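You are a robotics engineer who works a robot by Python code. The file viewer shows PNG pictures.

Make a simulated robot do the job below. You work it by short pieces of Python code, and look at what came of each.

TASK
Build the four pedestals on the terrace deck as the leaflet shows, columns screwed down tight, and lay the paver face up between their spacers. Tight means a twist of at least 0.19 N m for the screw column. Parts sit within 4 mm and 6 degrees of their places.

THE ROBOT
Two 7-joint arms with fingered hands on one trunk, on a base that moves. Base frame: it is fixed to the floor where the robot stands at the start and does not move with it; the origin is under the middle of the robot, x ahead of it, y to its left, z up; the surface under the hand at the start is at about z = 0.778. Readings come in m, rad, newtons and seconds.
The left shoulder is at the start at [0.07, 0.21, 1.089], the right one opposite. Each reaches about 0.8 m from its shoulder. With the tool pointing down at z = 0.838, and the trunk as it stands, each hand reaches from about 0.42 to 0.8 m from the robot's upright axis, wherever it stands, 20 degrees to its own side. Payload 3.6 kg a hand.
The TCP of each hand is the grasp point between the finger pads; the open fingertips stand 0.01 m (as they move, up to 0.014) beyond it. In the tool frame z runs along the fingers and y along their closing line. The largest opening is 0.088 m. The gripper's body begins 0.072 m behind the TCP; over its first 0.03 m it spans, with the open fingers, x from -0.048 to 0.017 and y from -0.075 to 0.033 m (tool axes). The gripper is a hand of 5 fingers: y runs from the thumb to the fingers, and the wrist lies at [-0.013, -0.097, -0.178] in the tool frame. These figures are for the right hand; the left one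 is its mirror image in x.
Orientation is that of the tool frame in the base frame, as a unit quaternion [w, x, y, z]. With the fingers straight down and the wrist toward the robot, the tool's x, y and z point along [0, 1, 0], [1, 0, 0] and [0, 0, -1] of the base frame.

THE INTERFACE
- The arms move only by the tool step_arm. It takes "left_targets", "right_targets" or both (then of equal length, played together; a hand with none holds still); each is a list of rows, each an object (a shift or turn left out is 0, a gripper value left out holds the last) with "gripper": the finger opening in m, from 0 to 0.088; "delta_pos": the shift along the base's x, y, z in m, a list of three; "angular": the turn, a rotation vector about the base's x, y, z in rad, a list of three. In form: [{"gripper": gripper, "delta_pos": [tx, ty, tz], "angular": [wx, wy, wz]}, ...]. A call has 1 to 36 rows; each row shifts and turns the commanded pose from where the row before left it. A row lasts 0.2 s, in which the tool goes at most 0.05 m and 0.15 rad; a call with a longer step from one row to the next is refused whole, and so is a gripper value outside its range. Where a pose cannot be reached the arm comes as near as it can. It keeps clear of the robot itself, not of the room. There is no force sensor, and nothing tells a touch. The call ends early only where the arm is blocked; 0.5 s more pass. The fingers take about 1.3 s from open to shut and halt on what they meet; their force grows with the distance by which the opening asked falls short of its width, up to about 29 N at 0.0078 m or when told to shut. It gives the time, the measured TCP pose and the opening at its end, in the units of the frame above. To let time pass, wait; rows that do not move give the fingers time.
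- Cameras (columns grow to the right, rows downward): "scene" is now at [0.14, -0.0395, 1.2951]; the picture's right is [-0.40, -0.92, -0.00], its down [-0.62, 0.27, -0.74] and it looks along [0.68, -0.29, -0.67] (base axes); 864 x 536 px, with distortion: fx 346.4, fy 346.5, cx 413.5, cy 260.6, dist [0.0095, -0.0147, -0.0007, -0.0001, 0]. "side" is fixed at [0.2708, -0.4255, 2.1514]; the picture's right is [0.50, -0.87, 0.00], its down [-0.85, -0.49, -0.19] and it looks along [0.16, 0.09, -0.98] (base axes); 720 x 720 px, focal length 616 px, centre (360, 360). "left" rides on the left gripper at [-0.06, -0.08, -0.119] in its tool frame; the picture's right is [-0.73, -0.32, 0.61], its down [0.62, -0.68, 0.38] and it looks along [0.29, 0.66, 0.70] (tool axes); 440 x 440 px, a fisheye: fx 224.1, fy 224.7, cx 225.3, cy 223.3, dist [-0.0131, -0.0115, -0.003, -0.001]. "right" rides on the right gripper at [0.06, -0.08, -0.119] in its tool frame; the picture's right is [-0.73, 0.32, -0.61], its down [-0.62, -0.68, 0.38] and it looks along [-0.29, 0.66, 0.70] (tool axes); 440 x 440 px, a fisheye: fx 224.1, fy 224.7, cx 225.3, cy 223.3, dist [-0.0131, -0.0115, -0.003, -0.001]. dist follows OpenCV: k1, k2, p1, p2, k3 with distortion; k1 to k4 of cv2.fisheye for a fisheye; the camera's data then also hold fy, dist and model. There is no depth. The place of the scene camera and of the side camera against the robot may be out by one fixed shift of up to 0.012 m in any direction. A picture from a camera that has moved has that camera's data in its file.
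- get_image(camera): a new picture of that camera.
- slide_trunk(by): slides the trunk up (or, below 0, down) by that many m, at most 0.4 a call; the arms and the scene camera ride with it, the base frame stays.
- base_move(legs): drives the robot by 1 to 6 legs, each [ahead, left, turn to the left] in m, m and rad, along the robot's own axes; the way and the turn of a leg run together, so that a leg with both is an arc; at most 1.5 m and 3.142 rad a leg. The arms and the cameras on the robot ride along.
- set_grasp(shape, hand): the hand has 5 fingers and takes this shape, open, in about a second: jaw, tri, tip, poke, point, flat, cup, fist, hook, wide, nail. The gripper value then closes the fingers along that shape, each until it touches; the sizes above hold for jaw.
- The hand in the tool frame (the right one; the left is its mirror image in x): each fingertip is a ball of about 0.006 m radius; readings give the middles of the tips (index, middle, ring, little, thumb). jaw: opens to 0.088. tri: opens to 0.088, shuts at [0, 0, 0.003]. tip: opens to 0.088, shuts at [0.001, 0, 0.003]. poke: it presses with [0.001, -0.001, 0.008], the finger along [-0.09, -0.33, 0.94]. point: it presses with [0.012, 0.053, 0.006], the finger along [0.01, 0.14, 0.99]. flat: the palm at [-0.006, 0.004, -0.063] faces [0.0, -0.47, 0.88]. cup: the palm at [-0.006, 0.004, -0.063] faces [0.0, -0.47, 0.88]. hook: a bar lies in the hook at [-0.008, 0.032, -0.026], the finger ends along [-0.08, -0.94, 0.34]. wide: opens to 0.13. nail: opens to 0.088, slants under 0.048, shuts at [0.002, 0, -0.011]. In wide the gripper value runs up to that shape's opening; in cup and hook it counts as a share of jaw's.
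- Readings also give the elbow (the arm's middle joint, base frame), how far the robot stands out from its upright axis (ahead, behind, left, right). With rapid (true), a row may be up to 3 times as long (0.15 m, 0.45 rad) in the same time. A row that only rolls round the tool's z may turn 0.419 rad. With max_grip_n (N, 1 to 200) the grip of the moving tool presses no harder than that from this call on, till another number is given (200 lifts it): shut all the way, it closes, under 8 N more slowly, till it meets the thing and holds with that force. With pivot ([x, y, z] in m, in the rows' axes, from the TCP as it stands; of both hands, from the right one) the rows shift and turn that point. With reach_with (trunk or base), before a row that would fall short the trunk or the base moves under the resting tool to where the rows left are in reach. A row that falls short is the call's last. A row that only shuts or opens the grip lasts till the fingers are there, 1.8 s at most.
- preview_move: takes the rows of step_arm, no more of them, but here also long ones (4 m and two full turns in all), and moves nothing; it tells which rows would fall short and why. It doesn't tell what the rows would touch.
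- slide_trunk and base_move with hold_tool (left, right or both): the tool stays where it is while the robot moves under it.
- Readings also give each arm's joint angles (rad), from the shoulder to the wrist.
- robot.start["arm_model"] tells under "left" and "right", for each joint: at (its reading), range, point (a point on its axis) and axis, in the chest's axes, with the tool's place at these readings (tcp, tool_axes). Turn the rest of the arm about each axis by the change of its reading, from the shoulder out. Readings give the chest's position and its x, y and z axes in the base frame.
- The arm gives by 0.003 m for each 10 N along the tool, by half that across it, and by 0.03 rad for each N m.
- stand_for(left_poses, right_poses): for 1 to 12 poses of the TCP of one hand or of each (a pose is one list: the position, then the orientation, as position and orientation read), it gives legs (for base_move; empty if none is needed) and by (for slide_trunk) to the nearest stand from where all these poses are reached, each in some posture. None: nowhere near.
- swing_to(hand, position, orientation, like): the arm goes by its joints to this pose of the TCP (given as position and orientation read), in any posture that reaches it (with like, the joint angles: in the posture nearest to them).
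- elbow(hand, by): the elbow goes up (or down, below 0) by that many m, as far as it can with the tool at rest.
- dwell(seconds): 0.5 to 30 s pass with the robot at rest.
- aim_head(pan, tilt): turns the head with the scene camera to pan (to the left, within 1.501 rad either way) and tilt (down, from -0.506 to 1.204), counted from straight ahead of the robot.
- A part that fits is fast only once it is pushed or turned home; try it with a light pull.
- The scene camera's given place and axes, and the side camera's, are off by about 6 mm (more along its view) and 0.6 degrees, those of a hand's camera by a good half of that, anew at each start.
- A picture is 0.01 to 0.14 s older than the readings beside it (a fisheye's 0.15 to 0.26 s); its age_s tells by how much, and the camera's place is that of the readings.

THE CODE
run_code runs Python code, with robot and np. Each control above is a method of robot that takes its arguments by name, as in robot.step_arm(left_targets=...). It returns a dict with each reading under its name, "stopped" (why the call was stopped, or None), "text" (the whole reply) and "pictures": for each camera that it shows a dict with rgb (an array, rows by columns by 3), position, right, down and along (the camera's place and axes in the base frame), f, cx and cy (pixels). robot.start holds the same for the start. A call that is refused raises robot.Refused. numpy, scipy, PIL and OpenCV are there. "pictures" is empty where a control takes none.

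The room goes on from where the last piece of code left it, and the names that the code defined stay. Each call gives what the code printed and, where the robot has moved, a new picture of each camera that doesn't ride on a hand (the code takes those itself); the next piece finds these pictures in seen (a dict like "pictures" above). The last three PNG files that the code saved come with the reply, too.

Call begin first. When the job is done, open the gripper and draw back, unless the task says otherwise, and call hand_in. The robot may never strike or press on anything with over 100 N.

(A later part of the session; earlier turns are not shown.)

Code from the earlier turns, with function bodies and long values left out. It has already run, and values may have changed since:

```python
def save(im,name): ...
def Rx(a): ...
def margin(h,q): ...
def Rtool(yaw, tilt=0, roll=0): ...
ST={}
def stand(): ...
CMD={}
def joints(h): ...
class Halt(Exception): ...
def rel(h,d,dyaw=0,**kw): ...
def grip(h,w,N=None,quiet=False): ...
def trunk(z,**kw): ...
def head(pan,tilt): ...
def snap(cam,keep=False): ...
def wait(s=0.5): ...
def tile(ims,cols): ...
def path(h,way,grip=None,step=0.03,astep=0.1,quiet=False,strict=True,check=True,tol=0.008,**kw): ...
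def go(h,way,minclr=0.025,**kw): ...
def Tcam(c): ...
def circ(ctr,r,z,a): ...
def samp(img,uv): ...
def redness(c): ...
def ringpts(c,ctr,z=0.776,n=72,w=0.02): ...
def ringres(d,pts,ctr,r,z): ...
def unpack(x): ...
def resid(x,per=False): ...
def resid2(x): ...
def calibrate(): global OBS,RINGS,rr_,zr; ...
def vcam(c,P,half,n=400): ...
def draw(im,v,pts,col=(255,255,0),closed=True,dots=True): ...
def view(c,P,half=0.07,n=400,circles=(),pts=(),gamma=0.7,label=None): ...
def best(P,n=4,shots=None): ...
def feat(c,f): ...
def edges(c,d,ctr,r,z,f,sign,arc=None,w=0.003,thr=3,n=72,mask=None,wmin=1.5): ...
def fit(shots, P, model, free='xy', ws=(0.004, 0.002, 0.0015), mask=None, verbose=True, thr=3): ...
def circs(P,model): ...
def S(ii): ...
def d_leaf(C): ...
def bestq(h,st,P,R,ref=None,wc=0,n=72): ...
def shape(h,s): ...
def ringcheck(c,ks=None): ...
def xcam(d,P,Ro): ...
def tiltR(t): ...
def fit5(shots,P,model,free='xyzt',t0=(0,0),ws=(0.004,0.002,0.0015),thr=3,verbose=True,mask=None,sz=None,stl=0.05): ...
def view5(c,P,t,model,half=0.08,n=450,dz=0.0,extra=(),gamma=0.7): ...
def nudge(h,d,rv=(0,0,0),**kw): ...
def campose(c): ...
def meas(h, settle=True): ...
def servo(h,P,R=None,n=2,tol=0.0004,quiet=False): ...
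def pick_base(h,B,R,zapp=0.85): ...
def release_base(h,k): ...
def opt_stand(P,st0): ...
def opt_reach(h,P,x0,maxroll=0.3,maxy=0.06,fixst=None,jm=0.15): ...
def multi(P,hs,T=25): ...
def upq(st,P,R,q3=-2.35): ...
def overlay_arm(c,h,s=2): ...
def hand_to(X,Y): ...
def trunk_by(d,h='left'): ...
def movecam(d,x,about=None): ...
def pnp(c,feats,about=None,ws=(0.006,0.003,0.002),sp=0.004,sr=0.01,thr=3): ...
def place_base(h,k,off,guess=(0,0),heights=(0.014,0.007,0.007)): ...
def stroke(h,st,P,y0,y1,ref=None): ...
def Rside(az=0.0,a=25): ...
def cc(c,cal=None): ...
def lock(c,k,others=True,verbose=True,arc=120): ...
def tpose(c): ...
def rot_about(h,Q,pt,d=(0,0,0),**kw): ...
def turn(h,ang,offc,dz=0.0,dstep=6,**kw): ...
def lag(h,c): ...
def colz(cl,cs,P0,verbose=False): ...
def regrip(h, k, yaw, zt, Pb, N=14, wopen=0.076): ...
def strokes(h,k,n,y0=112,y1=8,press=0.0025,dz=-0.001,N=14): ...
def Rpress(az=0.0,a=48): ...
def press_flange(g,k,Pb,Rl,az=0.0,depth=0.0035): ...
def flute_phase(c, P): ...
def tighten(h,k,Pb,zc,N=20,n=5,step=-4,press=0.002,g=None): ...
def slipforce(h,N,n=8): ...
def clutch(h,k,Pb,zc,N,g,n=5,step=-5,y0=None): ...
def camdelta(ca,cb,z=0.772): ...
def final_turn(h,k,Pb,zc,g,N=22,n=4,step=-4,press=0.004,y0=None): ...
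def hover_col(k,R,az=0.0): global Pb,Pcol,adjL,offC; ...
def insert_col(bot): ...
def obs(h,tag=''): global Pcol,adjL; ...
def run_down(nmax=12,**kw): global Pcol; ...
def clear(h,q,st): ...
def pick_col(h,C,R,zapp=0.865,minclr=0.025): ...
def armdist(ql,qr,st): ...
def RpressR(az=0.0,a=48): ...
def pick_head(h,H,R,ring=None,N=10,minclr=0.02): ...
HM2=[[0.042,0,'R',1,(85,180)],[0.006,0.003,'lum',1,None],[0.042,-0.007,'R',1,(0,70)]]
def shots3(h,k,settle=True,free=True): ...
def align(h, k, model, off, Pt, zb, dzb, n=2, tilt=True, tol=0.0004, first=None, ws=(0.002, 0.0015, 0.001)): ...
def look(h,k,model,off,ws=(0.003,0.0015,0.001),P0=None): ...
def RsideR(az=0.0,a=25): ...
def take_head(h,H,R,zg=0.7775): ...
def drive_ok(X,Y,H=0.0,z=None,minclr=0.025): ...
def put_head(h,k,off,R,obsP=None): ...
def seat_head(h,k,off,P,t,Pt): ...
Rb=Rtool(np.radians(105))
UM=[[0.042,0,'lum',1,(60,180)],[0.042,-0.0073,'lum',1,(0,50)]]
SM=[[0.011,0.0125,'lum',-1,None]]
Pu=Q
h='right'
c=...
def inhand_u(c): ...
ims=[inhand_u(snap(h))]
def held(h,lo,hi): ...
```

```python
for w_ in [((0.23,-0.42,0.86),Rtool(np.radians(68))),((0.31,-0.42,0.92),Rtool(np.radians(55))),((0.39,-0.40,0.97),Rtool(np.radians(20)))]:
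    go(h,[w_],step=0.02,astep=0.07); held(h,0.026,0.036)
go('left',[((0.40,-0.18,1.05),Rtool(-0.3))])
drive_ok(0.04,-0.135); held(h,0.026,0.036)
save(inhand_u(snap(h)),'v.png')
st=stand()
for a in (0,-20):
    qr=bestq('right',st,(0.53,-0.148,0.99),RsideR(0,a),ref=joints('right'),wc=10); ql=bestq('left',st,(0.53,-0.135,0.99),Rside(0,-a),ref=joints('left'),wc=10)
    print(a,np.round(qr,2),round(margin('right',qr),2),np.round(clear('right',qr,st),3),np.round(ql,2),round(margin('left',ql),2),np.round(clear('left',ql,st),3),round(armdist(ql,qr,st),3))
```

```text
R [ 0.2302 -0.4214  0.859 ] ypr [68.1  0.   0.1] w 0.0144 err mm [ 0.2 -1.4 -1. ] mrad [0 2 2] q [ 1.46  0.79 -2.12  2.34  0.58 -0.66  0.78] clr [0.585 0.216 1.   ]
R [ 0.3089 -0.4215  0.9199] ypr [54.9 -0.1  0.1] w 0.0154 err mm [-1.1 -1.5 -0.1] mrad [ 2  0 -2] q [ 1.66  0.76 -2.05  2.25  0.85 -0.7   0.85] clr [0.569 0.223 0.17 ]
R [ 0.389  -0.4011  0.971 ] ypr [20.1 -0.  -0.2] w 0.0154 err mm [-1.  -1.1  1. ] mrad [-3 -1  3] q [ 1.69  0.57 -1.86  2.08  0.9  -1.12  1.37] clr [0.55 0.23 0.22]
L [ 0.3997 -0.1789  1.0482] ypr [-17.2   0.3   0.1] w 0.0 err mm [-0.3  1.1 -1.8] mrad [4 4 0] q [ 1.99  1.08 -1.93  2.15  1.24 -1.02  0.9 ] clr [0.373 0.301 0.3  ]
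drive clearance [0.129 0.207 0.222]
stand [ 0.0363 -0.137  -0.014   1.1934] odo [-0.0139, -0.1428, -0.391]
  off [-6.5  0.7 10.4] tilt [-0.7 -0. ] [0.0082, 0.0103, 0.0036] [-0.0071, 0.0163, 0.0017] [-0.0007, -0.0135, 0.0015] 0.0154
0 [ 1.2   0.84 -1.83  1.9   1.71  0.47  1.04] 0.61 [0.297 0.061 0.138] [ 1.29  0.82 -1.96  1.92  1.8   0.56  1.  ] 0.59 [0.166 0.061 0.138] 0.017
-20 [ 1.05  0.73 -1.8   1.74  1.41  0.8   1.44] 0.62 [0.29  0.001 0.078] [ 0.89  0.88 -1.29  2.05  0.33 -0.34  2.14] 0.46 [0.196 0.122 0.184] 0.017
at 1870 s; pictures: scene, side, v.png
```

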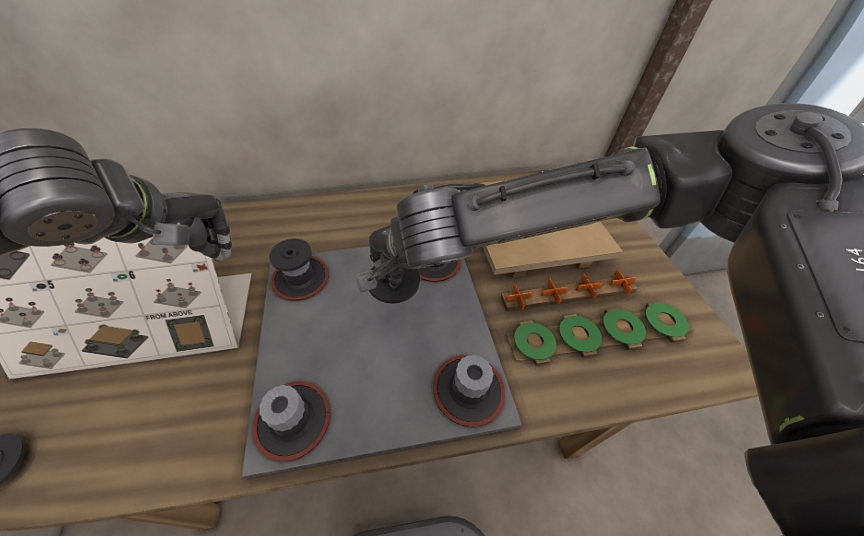

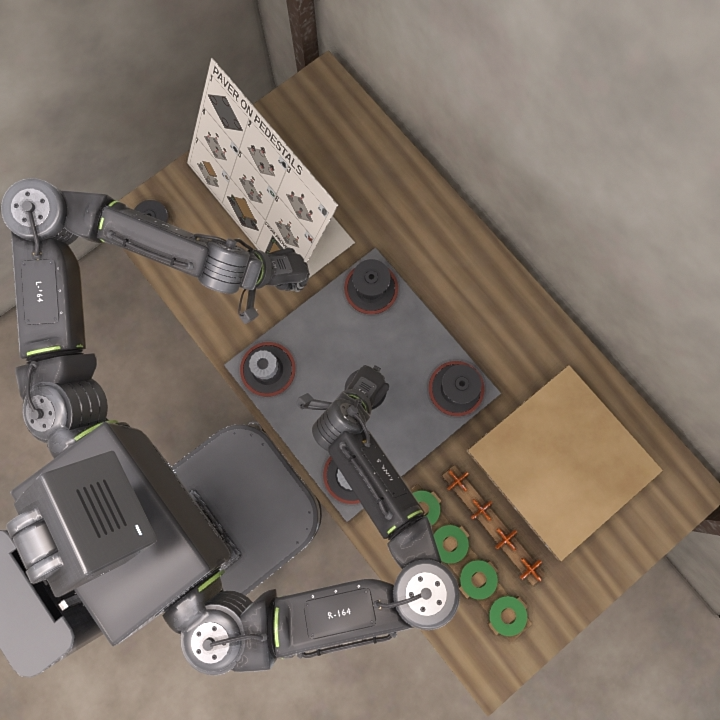

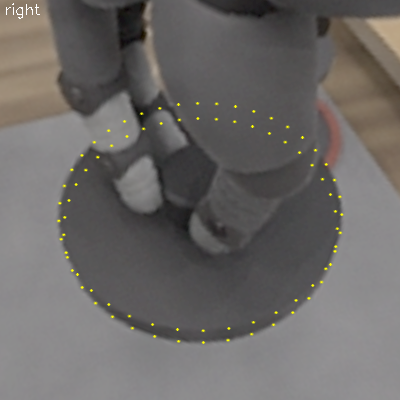

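```python
Rd=Rtool(0.2)
go(h,[((0.545,-0.135,0.85),Rd)],step=0.025); go(h,[((0.545,-0.135,0.808),Rd)],step=0.01); c=lock(meas(h),'NR'); e=0.8002-tpose(c)[0][2]
rel(h,(0,0,e),step=0.002); wait(); print(lag(h,snap(h)))
grip(h,0.045,14); rel(h,(0,0,0.03),step=0.01); c=meas(h); cs=snap('scene')
Pc,Rc=campose(c); Pu,t=fit5([c],np.array([0.545,-0.141,0.790]),UM,'xy',ws=(0.005,0.002,0.0015))
save(tile([view5(c_,Pu,t,UM+SM,half=0.06,n=450,gamma=0.6) for c_ in (c,cs)],2),'v.png')
```

```text
R [ 0.5433 -0.1345  0.8495] ypr [11.2 -0.  -0.5] w 0.0137 err mm [-1.7  0.5 -0.5] mrad [-8 -2 -4] q [ 1.42  0.35 -1.93  1.77  0.64 -1.11  1.57] clr [0.248 0.127 0.101]
R [ 0.5448 -0.1361  0.8079] ypr [11.2 -0.1 -0.6] w 0.0134 err mm [-0.2 -1.1 -0.1] mrad [-9 -4 -4] q [ 1.32  0.32 -1.96  1.67  0.54 -1.05  1.59] clr [0.246 0.096 0.058]
  lock right [-0.1 -0.4  0.4  0.6 -0.5 -0.4] [36]
R [ 0.5449 -0.1352  0.8005] ypr [11.2 -0.  -0.5] w 0.0134 err mm [ 0.1 -0.2  0.8] mrad [-2  2 -3] q [ 1.3   0.31 -1.96  1.64  0.52 -1.03  1.59] clr [0.246 0.091 0.051]
(array([-0.8, -1.4,  0.1]), array([-1.9,  0.2, -0.4]))
R [ 0.5446 -0.1356  0.8009] ypr [11.2 -0.1 -0.6] w 0.0452 err mm [-0.2 -0.6  1.2] mrad [-3  0 -3] q [ 1.3   0.32 -1.96  1.65  0.52 -1.04  1.59] clr [0.247 0.09  0.051]
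R [ 0.5442 -0.1357  0.8303] ypr [11.2 -0.  -0.5] w 0.0452 err mm [-0.6 -0.6  0.6] mrad [-2  2 -3] q [ 1.36  0.34 -1.94  1.71  0.58 -1.08  1.58] clr [0.247 0.112 0.081]
  P [ 0.5465 -0.1428  0.79  ] tilt deg [0. 0.] n 54 inl 43 med 0.18
at 1879 s; pictures: scene, side, v.png
```

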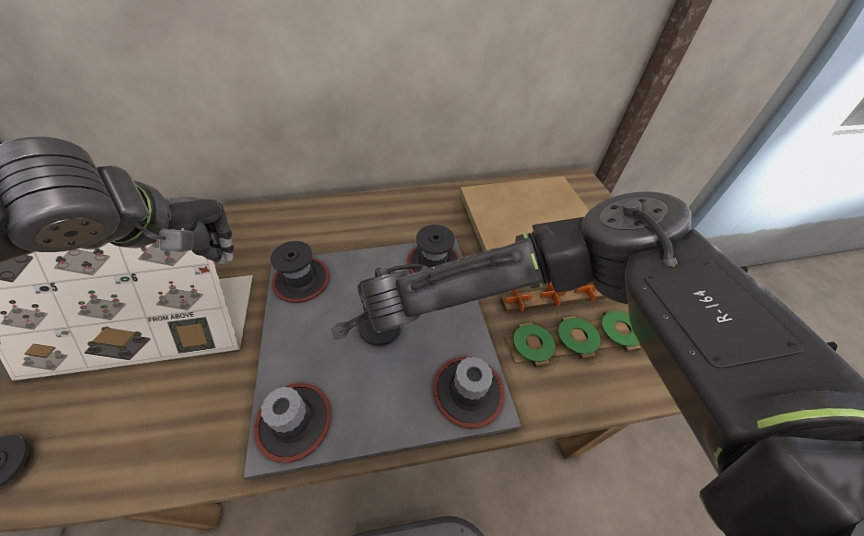

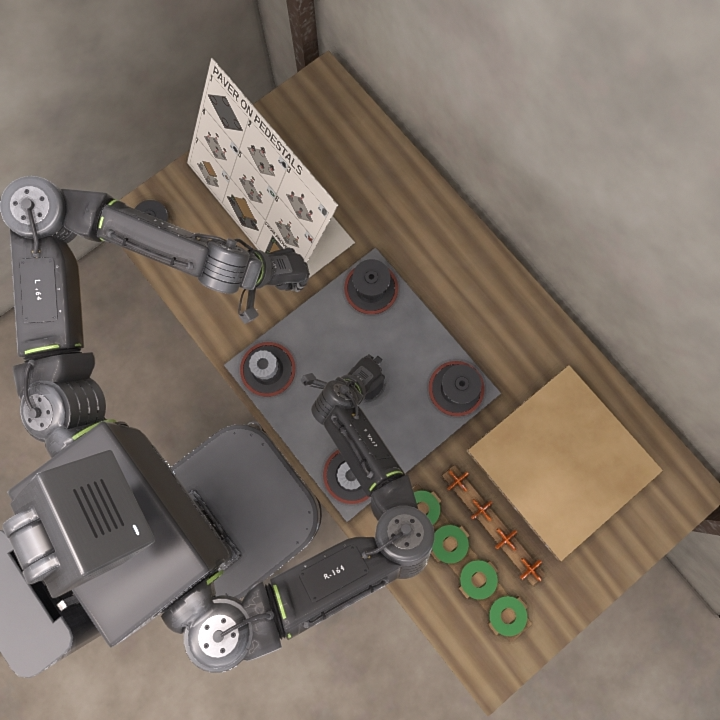

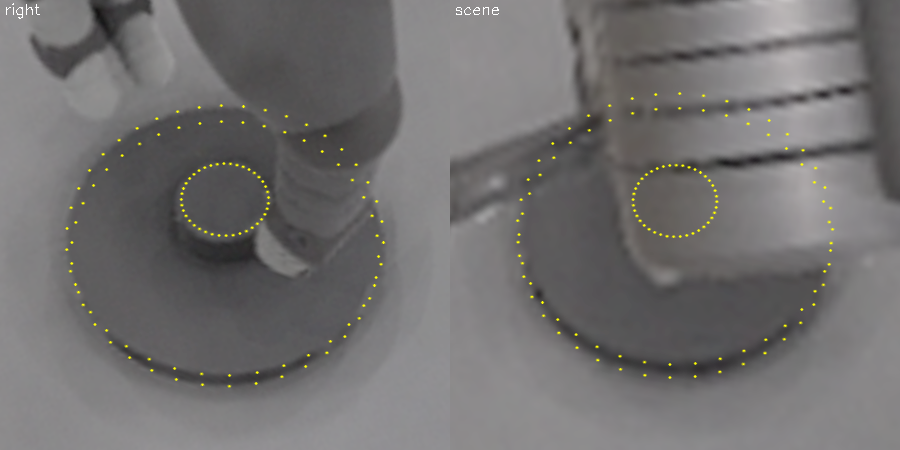

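```python
Q,_=fit([c],Pu,[[0.0095,0.0125,'lum',1,(0,70)]],'xy',ws=(0.002,0.0015),thr=1.5)
tg=np.array([Pu[0],Pu[1],0.7995])+Rd@np.array([0.0005,0,0])
go(h,[(tg+[0,0,0.006],Rd)],step=0.008,quiet=True); c=meas(h); Pu,t=fit5([c],Pu,UM,'xy',ws=(0.003,0.0015))
tg=np.array([Pu[0],Pu[1],0.7992])+Rd@np.array([0.0005,0,0]); go(h,[(tg,Rd)],step=0.003); wait(); c=snap(h); print(lag(h,c))
grip(h,0.0,14); wait(); rel(h,(0,0,0.025),step=0.007); wait(); ims=[inhand_u(snap(h))]; wait(2); ims.append(inhand_u(snap(h))); save(tile(ims,2),'v.png')
```

```text
P [ 0.546  -0.1421  0.79  ] n 16 inl 16 med px 0.07 
  P [ 0.5457 -0.1432  0.79  ] tilt deg [0. 0.] n 45 inl 31 med 0.25
R [ 0.5462 -0.1426  0.7995] ypr [11.4 -0.2 -0.1] w 0.0452 err mm [0.7 0.1 0.3] mrad [ 0 -4 -1] q [ 1.31  0.33 -1.98  1.66  0.52 -1.01  1.6 ] clr [0.253 0.086 0.05 ]
(array([-0.3, -1.6, -0.2]), array([ 0.7, -3.4, -2.2]))
R [ 0.5465 -0.1427  0.7994] ypr [11.5 -0.2 -0.1] w 0.0162 err mm [ 0.9 -0.   0.2] mrad [ 0 -4  0] q [ 1.31  0.33 -1.98  1.66  0.52 -1.01  1.6 ] clr [0.253 0.086 0.05 ]
R [ 0.5473 -0.1412  0.8238] ypr [11.5 -0.3  0. ] w 0.0143 err mm [ 1.8  1.5 -0.4] mrad [ 2 -5  0] q [ 1.35  0.35 -1.95  1.71  0.56 -1.05  1.58] clr [0.253 0.103 0.074]
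  off [-0.4 -0.8 11.4] tilt [1.4 0.4] [0.0079, 0.0116, 0.0027] [-0.0074, 0.0136, 0.0041] [0.0013, -0.0162, 0.0018] 0.0143
  off [-0.4 -0.8 11.4] tilt [1.2 0.3] [0.0079, 0.0116, 0.0027] [-0.0074, 0.0136, 0.0041] [0.0013, -0.0162, 0.0018] 0.0143
at 1889 s; pictures: scene, side, v.png
```

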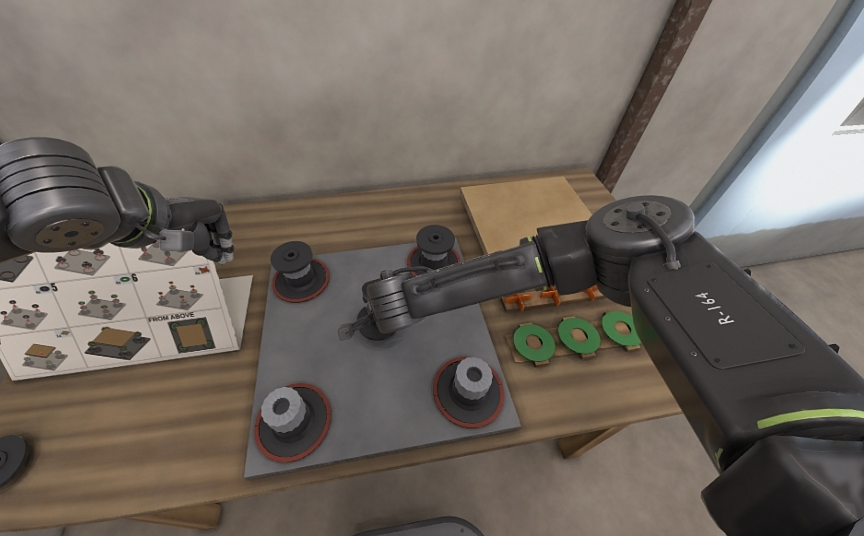

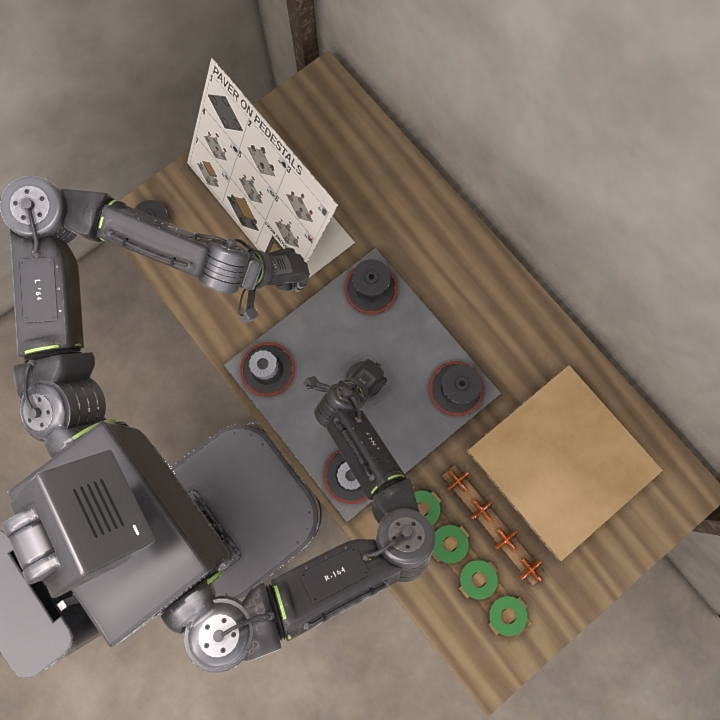

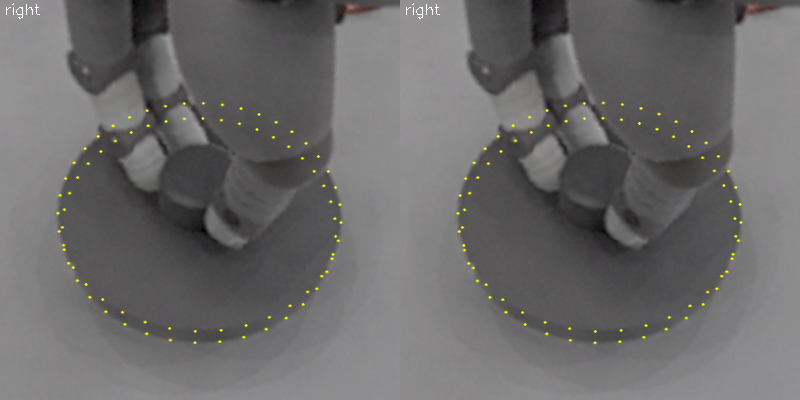

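```python
for w_ in [((0.545,-0.15,0.93),RsideR(0.1,60)),((0.545,-0.15,0.985),RsideR(0,25)),((0.545,-0.15,0.99),RsideR(0,0))]:
    go(h,[w_],step=0.02,astep=0.07); held(h,0.026,0.036)
grip('left',0.11,200); meas('left')
Qv=Rx(np.pi/2); RLv=Rtool(0,-0.105); RL=Qv.T@RLv
for w_ in [((0.545,0.04,1.02),Rside(-0.1,45)),((0.545,-0.06,0.99),RL)]: go('left',[w_])
cl=meas('left'); cr=meas('right'); cs=snap('scene')
Pc,Rc=campose(cr); Ph=Pc+Rc@np.array([-0.0004,-0.0008,0.0114+0.0073]); print(Ph)
def virt(c,ab): c=dict(c); c['adj']=(np.array([0,0,0,np.pi/2,0,0]),np.array(ab)); return c
ab=Ph.copy(); V=[virt(c_,ab) for c_ in (cl,cs)]
P,t=fit5(V[:1],Ph,HM2,ws=(0.005,0.003,0.0015))
save(tile([view5(V[0],P,t,HM2,n=500,half=0.07),view(cs,Ph,0.12,500),view(cr,Ph,0.09,500)],3),'v.png')
```

```text
R [ 0.5467 -0.1497  0.9313] ypr [ 5.6 -0.1 29.6] w 0.0146 err mm [1.7 0.3 1.3] mrad [-7 -2 -2] q [ 1.39  0.68 -1.75  1.95  0.68 -0.76  1.71] clr [0.283 0.153 0.166]
R [ 0.5455 -0.1505  0.9862] ypr [-0.1 -0.  64.7] w 0.0155 err mm [ 0.5 -0.5  1.2] mrad [-5 -1 -1] q [ 1.03  0.85 -1.41  1.99  0.45 -0.35  2.04] clr [0.297 0.134 0.186]
R [ 0.5447 -0.1503  0.9909] ypr [-0.  -0.2 89.6] w 0.0151 err mm [-0.3 -0.3  0.9] mrad [-7 -3  0] q [ 0.61  0.75 -1.05  1.84  0.34  0.04  2.11] clr [0.294 0.065 0.14 ]
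L [0.5315 0.0491 1.0499] ypr [-17.6   0.4   0. ] w 0.1093 err mm [0.5 0.1 0.2] mrad [-1  5  1] q [ 1.98  1.07 -1.94  2.15  1.22 -1.01  0.91] clr [0.132 0.289 0.299]
L [0.5468 0.0415 1.0201] ypr [ -5.7  -0.1 -45.1] w 0.1094 err mm [1.8 1.5 0.1] mrad [-1 -1  1] q [ 1.65  1.26 -1.87  1.99  1.73 -0.4   0.75] clr [0.091 0.234 0.241]
L [ 0.5454 -0.0584  0.9899] ypr [  5.8  -0.1 -90. ] w 0.1094 err mm [ 0.4  1.6 -0.1] mrad [ 0 -2 -4] q [ 0.28  0.82 -0.67  1.92  2.18 -0.11  0.2 ] clr [0.132 0.072 0.138]
[ 0.544  -0.1318  0.9899]
  P [ 0.5454 -0.127   0.9894] tilt deg [-1.2 -2.4] n 120 inl 111 med 0.26
at 1904 s; pictures: scene, side, v.png
```

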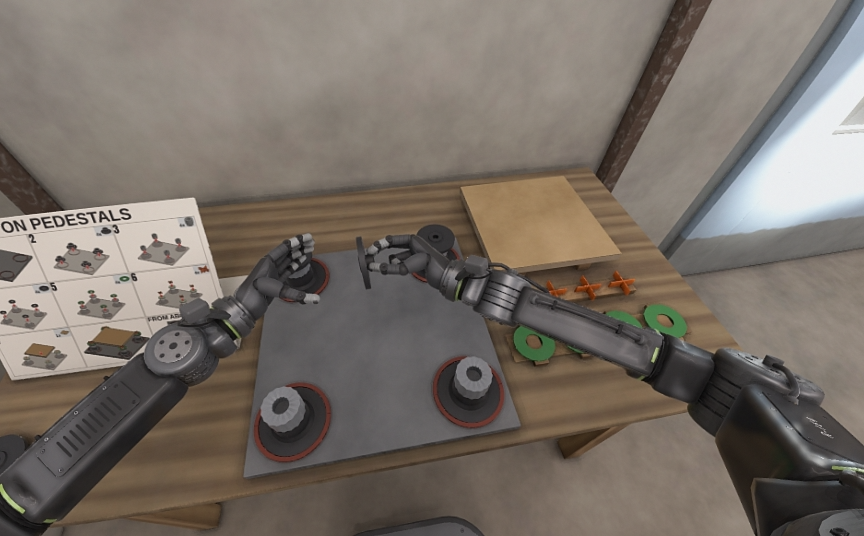

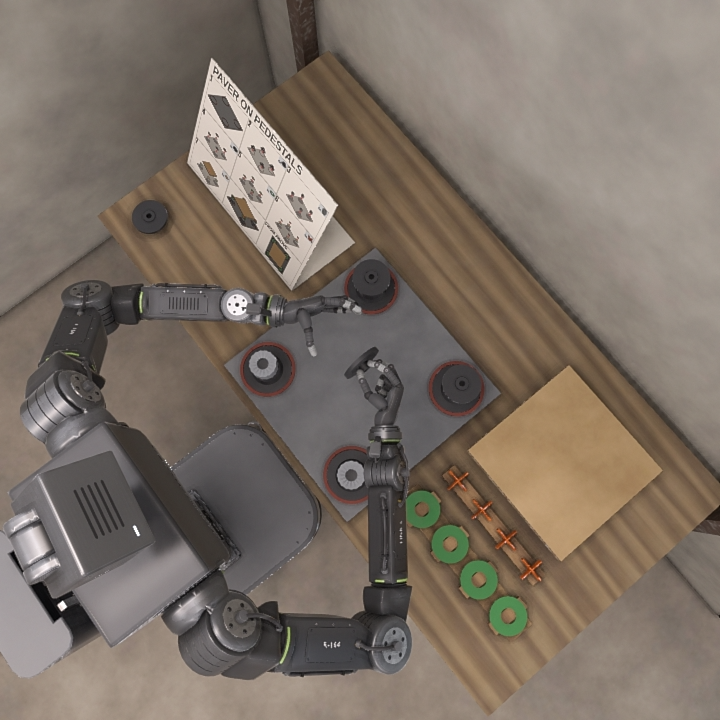

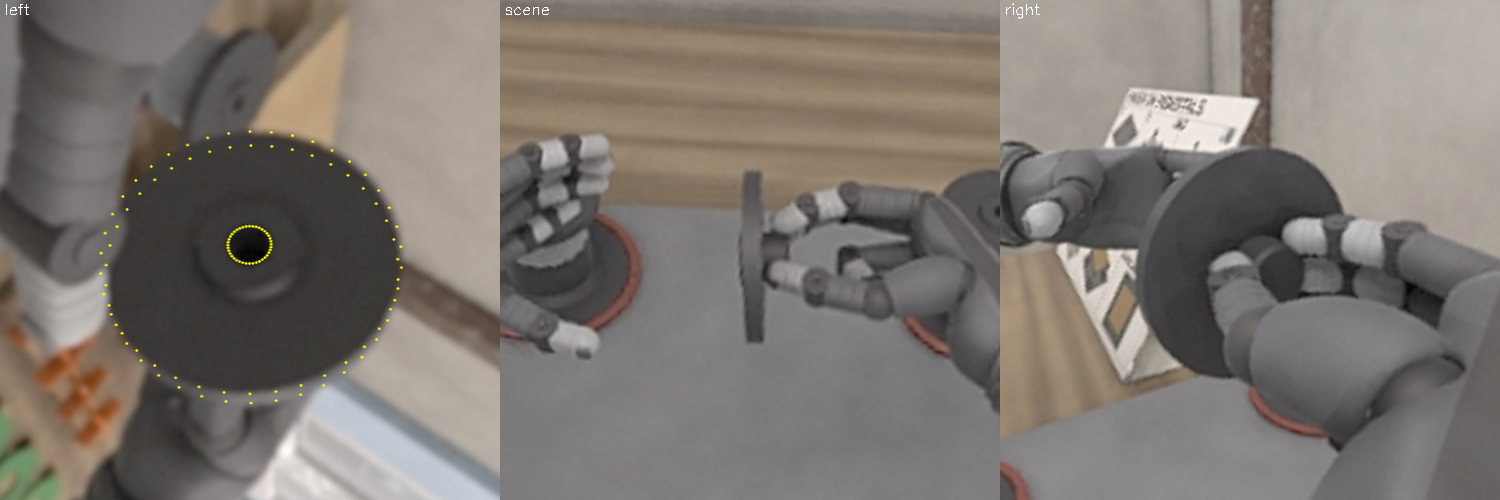

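```python
TM=[[0.042,0,'lum',1,None],[0.006,0.003,'lum',1,None]]
odes=np.array([0.0015,-0.001,-0.0065])
def approach(back,P):
    cl=meas('left'); v=virt(cl,ab); P,t=fit5([v],P,TM,ws=(0.003,0.002,0.0015),stl=0.02); Pv,Rv=tpose(v); print('  rel',np.round(Rv.T@(P-Pv)*1000,1))
    if back is not None:
        d=Qv.T@((P-RLv@odes+[0,0,back])-Pv); go('left',[(CMD['left'][0]+d,RL)],step=0.01,quiet=True)
    return P,t,v
P,t,v=approach(0.025,P); P,t,v=approach(0.006,P); P,t,v=approach(None,P); cs=snap('scene'); cr=snap('right')
save(tile([view5(v,P,t,TM,n=500,half=0.07),view(cs,Ph,0.08,500),view(cr,Ph,0.09,500)],3),'v.png')
```

```text
P [ 0.5446 -0.1274  0.9912] tilt deg [-0.7 -0.8] n 129 inl 120 med 0.26
  rel [ 6.4 -8.9 70.2]
  P [ 0.5453 -0.1275  0.9894] tilt deg [-0.8 -1.9] n 121 inl 102 med 0.29
  rel [ 0.5 -2.5 19.8]
  P [ 0.5439 -0.1267  0.9899] tilt deg [-0.8 -1.5] n 116 inl 75 med 0.43
  rel [ 1.5 -2.8 -1.7]
at 1908 s; pictures: scene, side, v.png
```

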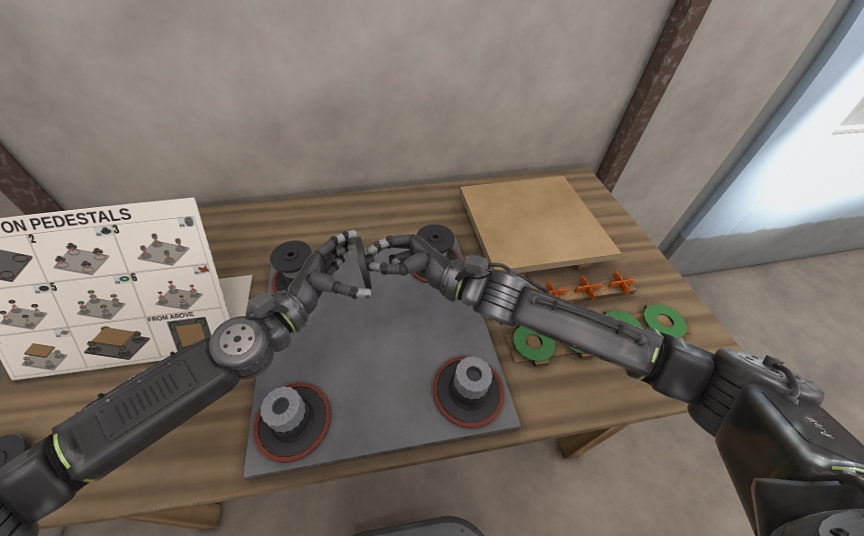

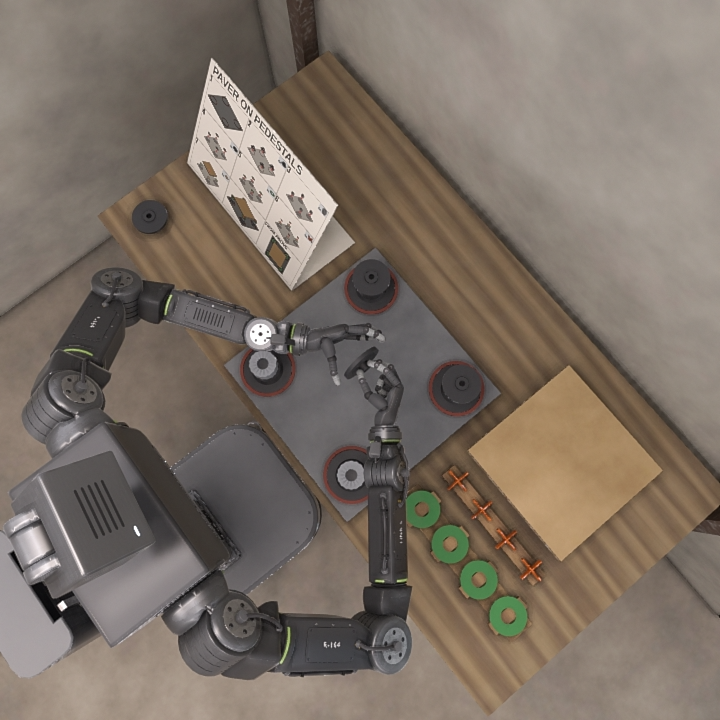

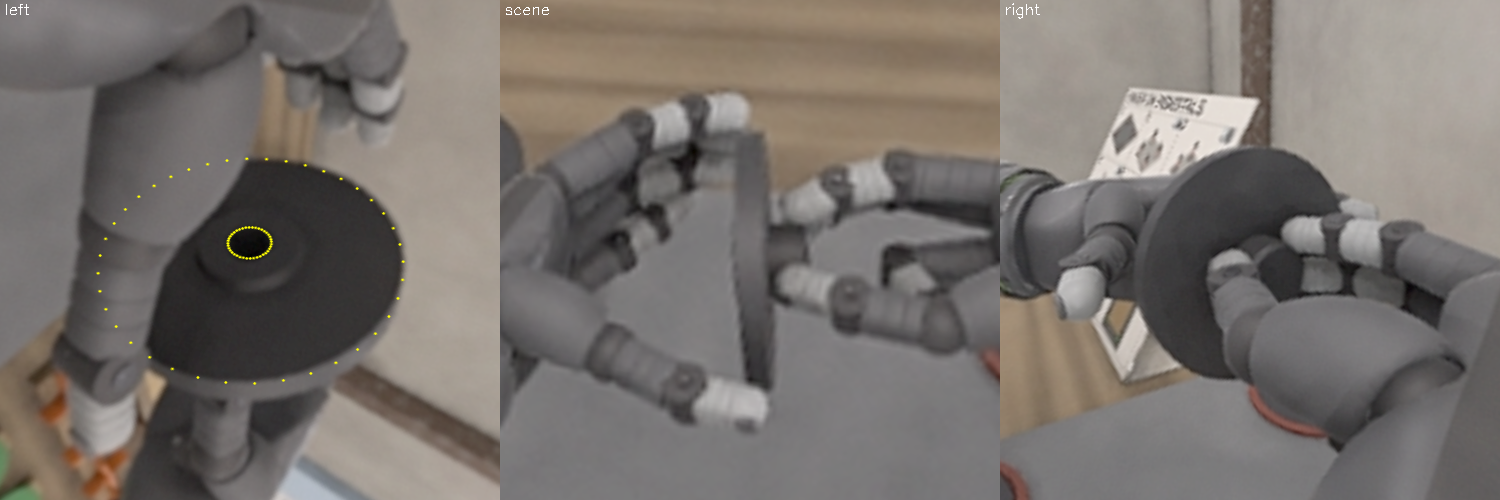

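```python
Pv,Rv=tpose(v); d=Qv.T@((P-RLv@np.array([0.0015,-0.002,-0.006]))-Pv); print(d); go('left',[(CMD['left'][0]+d,RL)],step=0.005,quiet=True)
grip('left',0.091,200); P,t,v=approach(None,P); cs=snap('scene'); cr=snap('right'); print(ST['left_fingertips'])
save(tile([view5(v,P,t,TM,n=500,half=0.07),view(cs,Ph,0.07,500),view(cr,Ph,0.09,500)],3),'v.png')
```

```text
[-0.0003 -0.0043 -0.    ]
L [ 0.5474 -0.1343  0.9854] ypr [  5.8   0.1 -90.2] w 0.0897 err mm [ 0.7  2.6 -1. ] mrad [-4  1 -4] q [ 0.56  0.75 -1.06  1.9   2.2   0.16  0.21] clr [0.17  0.056 0.133]
  P [ 0.5452 -0.1265  0.9902] tilt deg [-1.3 -2. ] n 115 inl 63 med 0.51
  rel [ 2.2 -1.8 -5. ]
[[-0.0048, 0.0505, 0.0015], [0.0089, 0.052, 0.0034], [0.0225, 0.0515, -0.0007], [0.0367, 0.0493, -0.0169], [0.0001, -0.0515, 0.0]]
at 1911 s; pictures: scene, side, v.png
```

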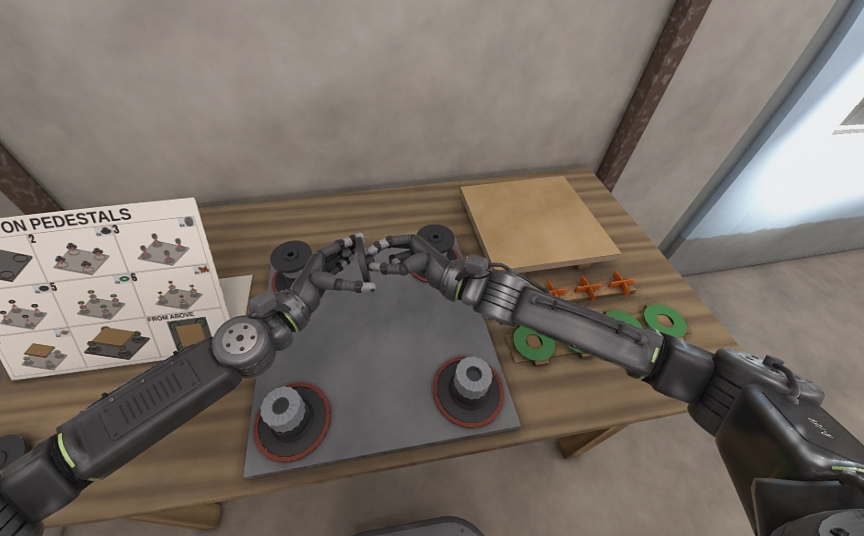

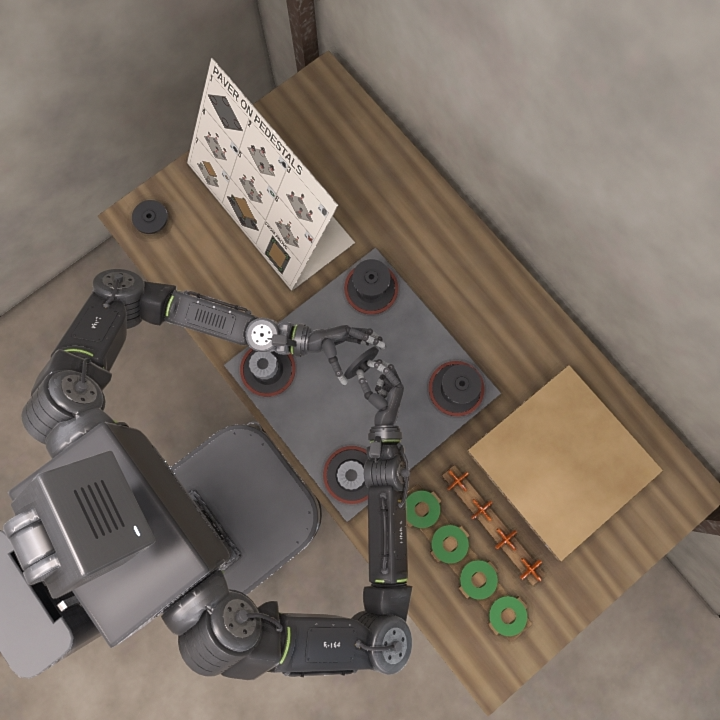

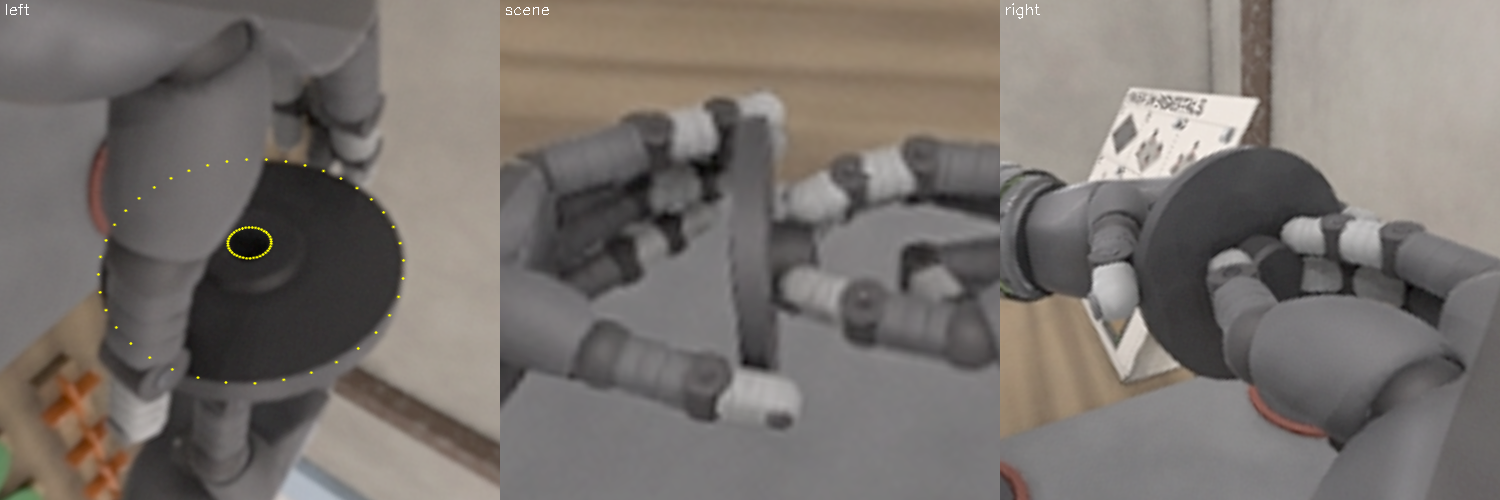

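```python
grip('left',0.079,200); wait(); print(ST['left_fingertips'],ST['left_grip_width']); v=virt(snap('left'),ab); P,t=fit5([v],P,TM,ws=(0.003,0.002,0.0015),stl=0.02); Pv,Rv=tpose(v); print(np.round(Rv.T@(P-Pv)*1000,1)); cs=snap('scene'); cr=snap('right')
print(lag('left',snap('left')),lag('right',cr))
save(tile([view5(v,P,t,TM,n=500,half=0.07),view(cs,Ph,0.07,500),view(cr,Ph,0.09,500)],3),'v.png')
```

```text
L [ 0.5455 -0.1357  0.9864] ypr [  5.7  -0.  -90.2] w 0.0805 err mm [-1.6  0.6 -0. ] mrad [ 0 -1 -1] q [ 0.56  0.75 -1.05  1.9   2.2   0.16  0.21] clr [0.17  0.057 0.134]
[[-0.0052, 0.0446, 0.0044], [0.0095, 0.0438, 0.0028], [0.0225, 0.0426, -0.0003], [0.0357, 0.0431, -0.0124], [-0.0009, -0.0466, 0.0023]] 0.0785
  P [ 0.5467 -0.1251  0.9889] tilt deg [-1.4 -0.6] n 114 inl 54 med 0.62
[ 3.  -0.1 -3.1]
(array([ 0.1,  0.4, -0.2]), array([ 0.4,  2.9, -2.8])) (array([0.7, 1. , 0.5]), array([-1.6,  5. , -1. ]))
at 1913 s; pictures: scene, side, v.png
```

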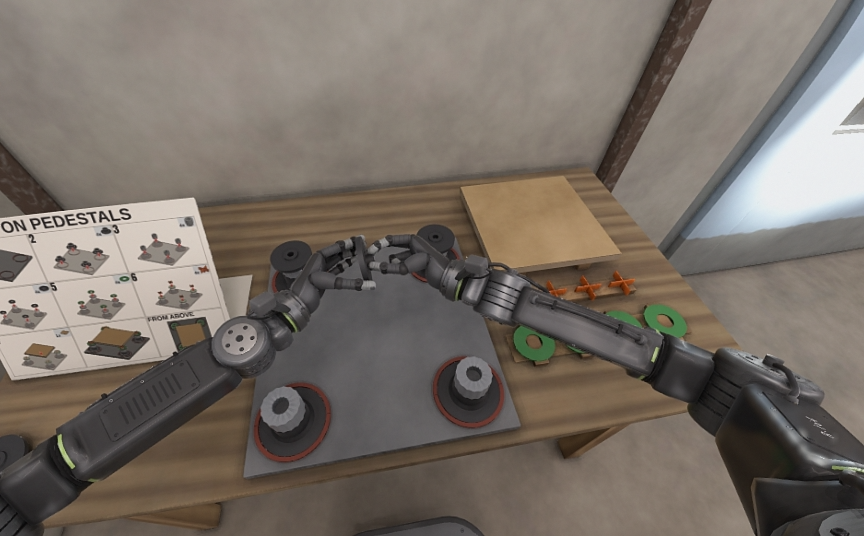

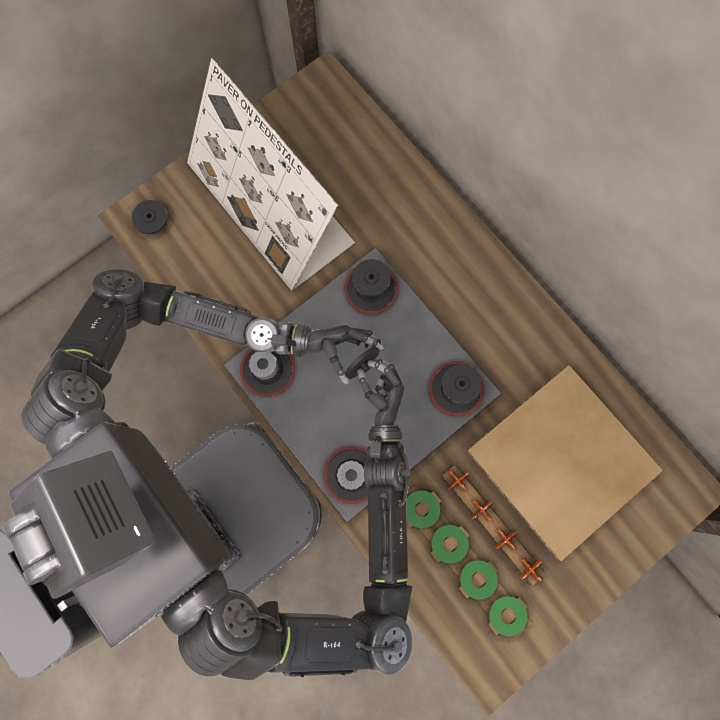

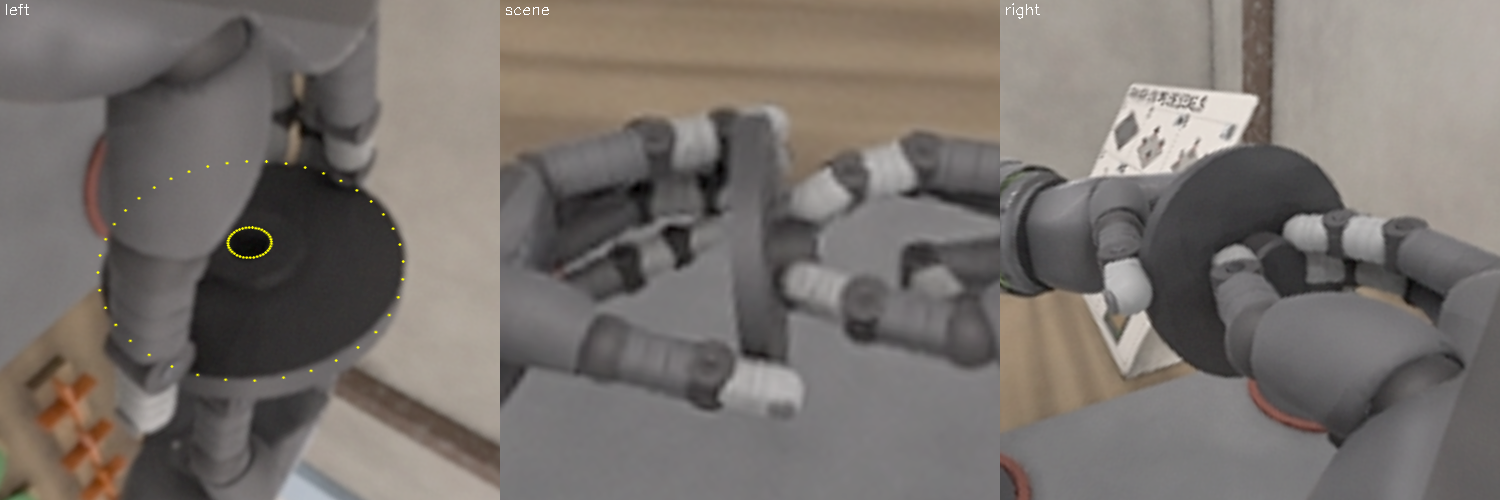

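```python
grip('left',0.0755,18); wait(); print(ST['left_fingertips']); ims=[view(snap('scene'),Ph,0.07,450)]
grip('right',0.030,14); wait(); ims.append(view(snap('scene'),Ph,0.07,450))
for i in range(2):
    v=virt(snap('left'),ab); P,t=fit5([v],P,TM,t0=t,ws=(0.003,0.002,0.0015),stl=0.05); Pv,Rv=tpose(v); print(np.round(Rv.T@(P-Pv)*1000,1),ST['left_fingertips']); wait(2)
ims.append(view(snap('scene'),Ph,0.07,450)); ims.append(view5(v,P,t,TM,n=450,half=0.07)); ims.append(view(snap('right'),Ph,0.08,450))
save(tile(ims,3),'v.png')
```

```text
L [ 0.5459 -0.1353  0.9862] ypr [  5.7   0.  -90.3] w 0.0809 err mm [-1.2  1.1 -0.2] mrad [-1  0 -1] q [ 0.56  0.75 -1.06  1.9   2.2   0.16  0.21] clr [0.17  0.056 0.133]
[[-0.0052, 0.0446, 0.0044], [0.0098, 0.0446, 0.0039], [0.0225, 0.0426, -0.0003], [0.0357, 0.0431, -0.0124], [-0.0009, -0.0466, 0.0023]]
R [ 0.5448 -0.1493  0.991 ] ypr [-0.   0.  89.5] w 0.0296 err mm [-0.2  1.3  0.5] mrad [-2  6  0] q [ 0.61  0.75 -1.06  1.84  0.34  0.04  2.11] clr [0.294 0.065 0.14 ]
  P [ 0.5468 -0.124   0.9881] tilt deg [-4.9 -1.6] n 112 inl 74 med 0.25
[ 4.   0.9 -2.2] [[-0.0049, 0.046, 0.0043], [0.0098, 0.0446, 0.0039], [0.0225, 0.0426, -0.0003], [0.0357, 0.0431, -0.0124], [0.0006, -0.0463, 0.0036]]
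  P [ 0.5463 -0.1243  0.9878] tilt deg [-4.6 -1.7] n 112 inl 82 med 0.25
[ 3.7  0.7 -2.1] [[-0.0052, 0.0449, 0.0044], [0.0098, 0.0446, 0.0039], [0.0225, 0.0426, -0.0003], [0.0357, 0.0431, -0.0124], [-0.0003, -0.0469, 0.0025]]
at 1921 s; pictures: scene, side, v.png
```

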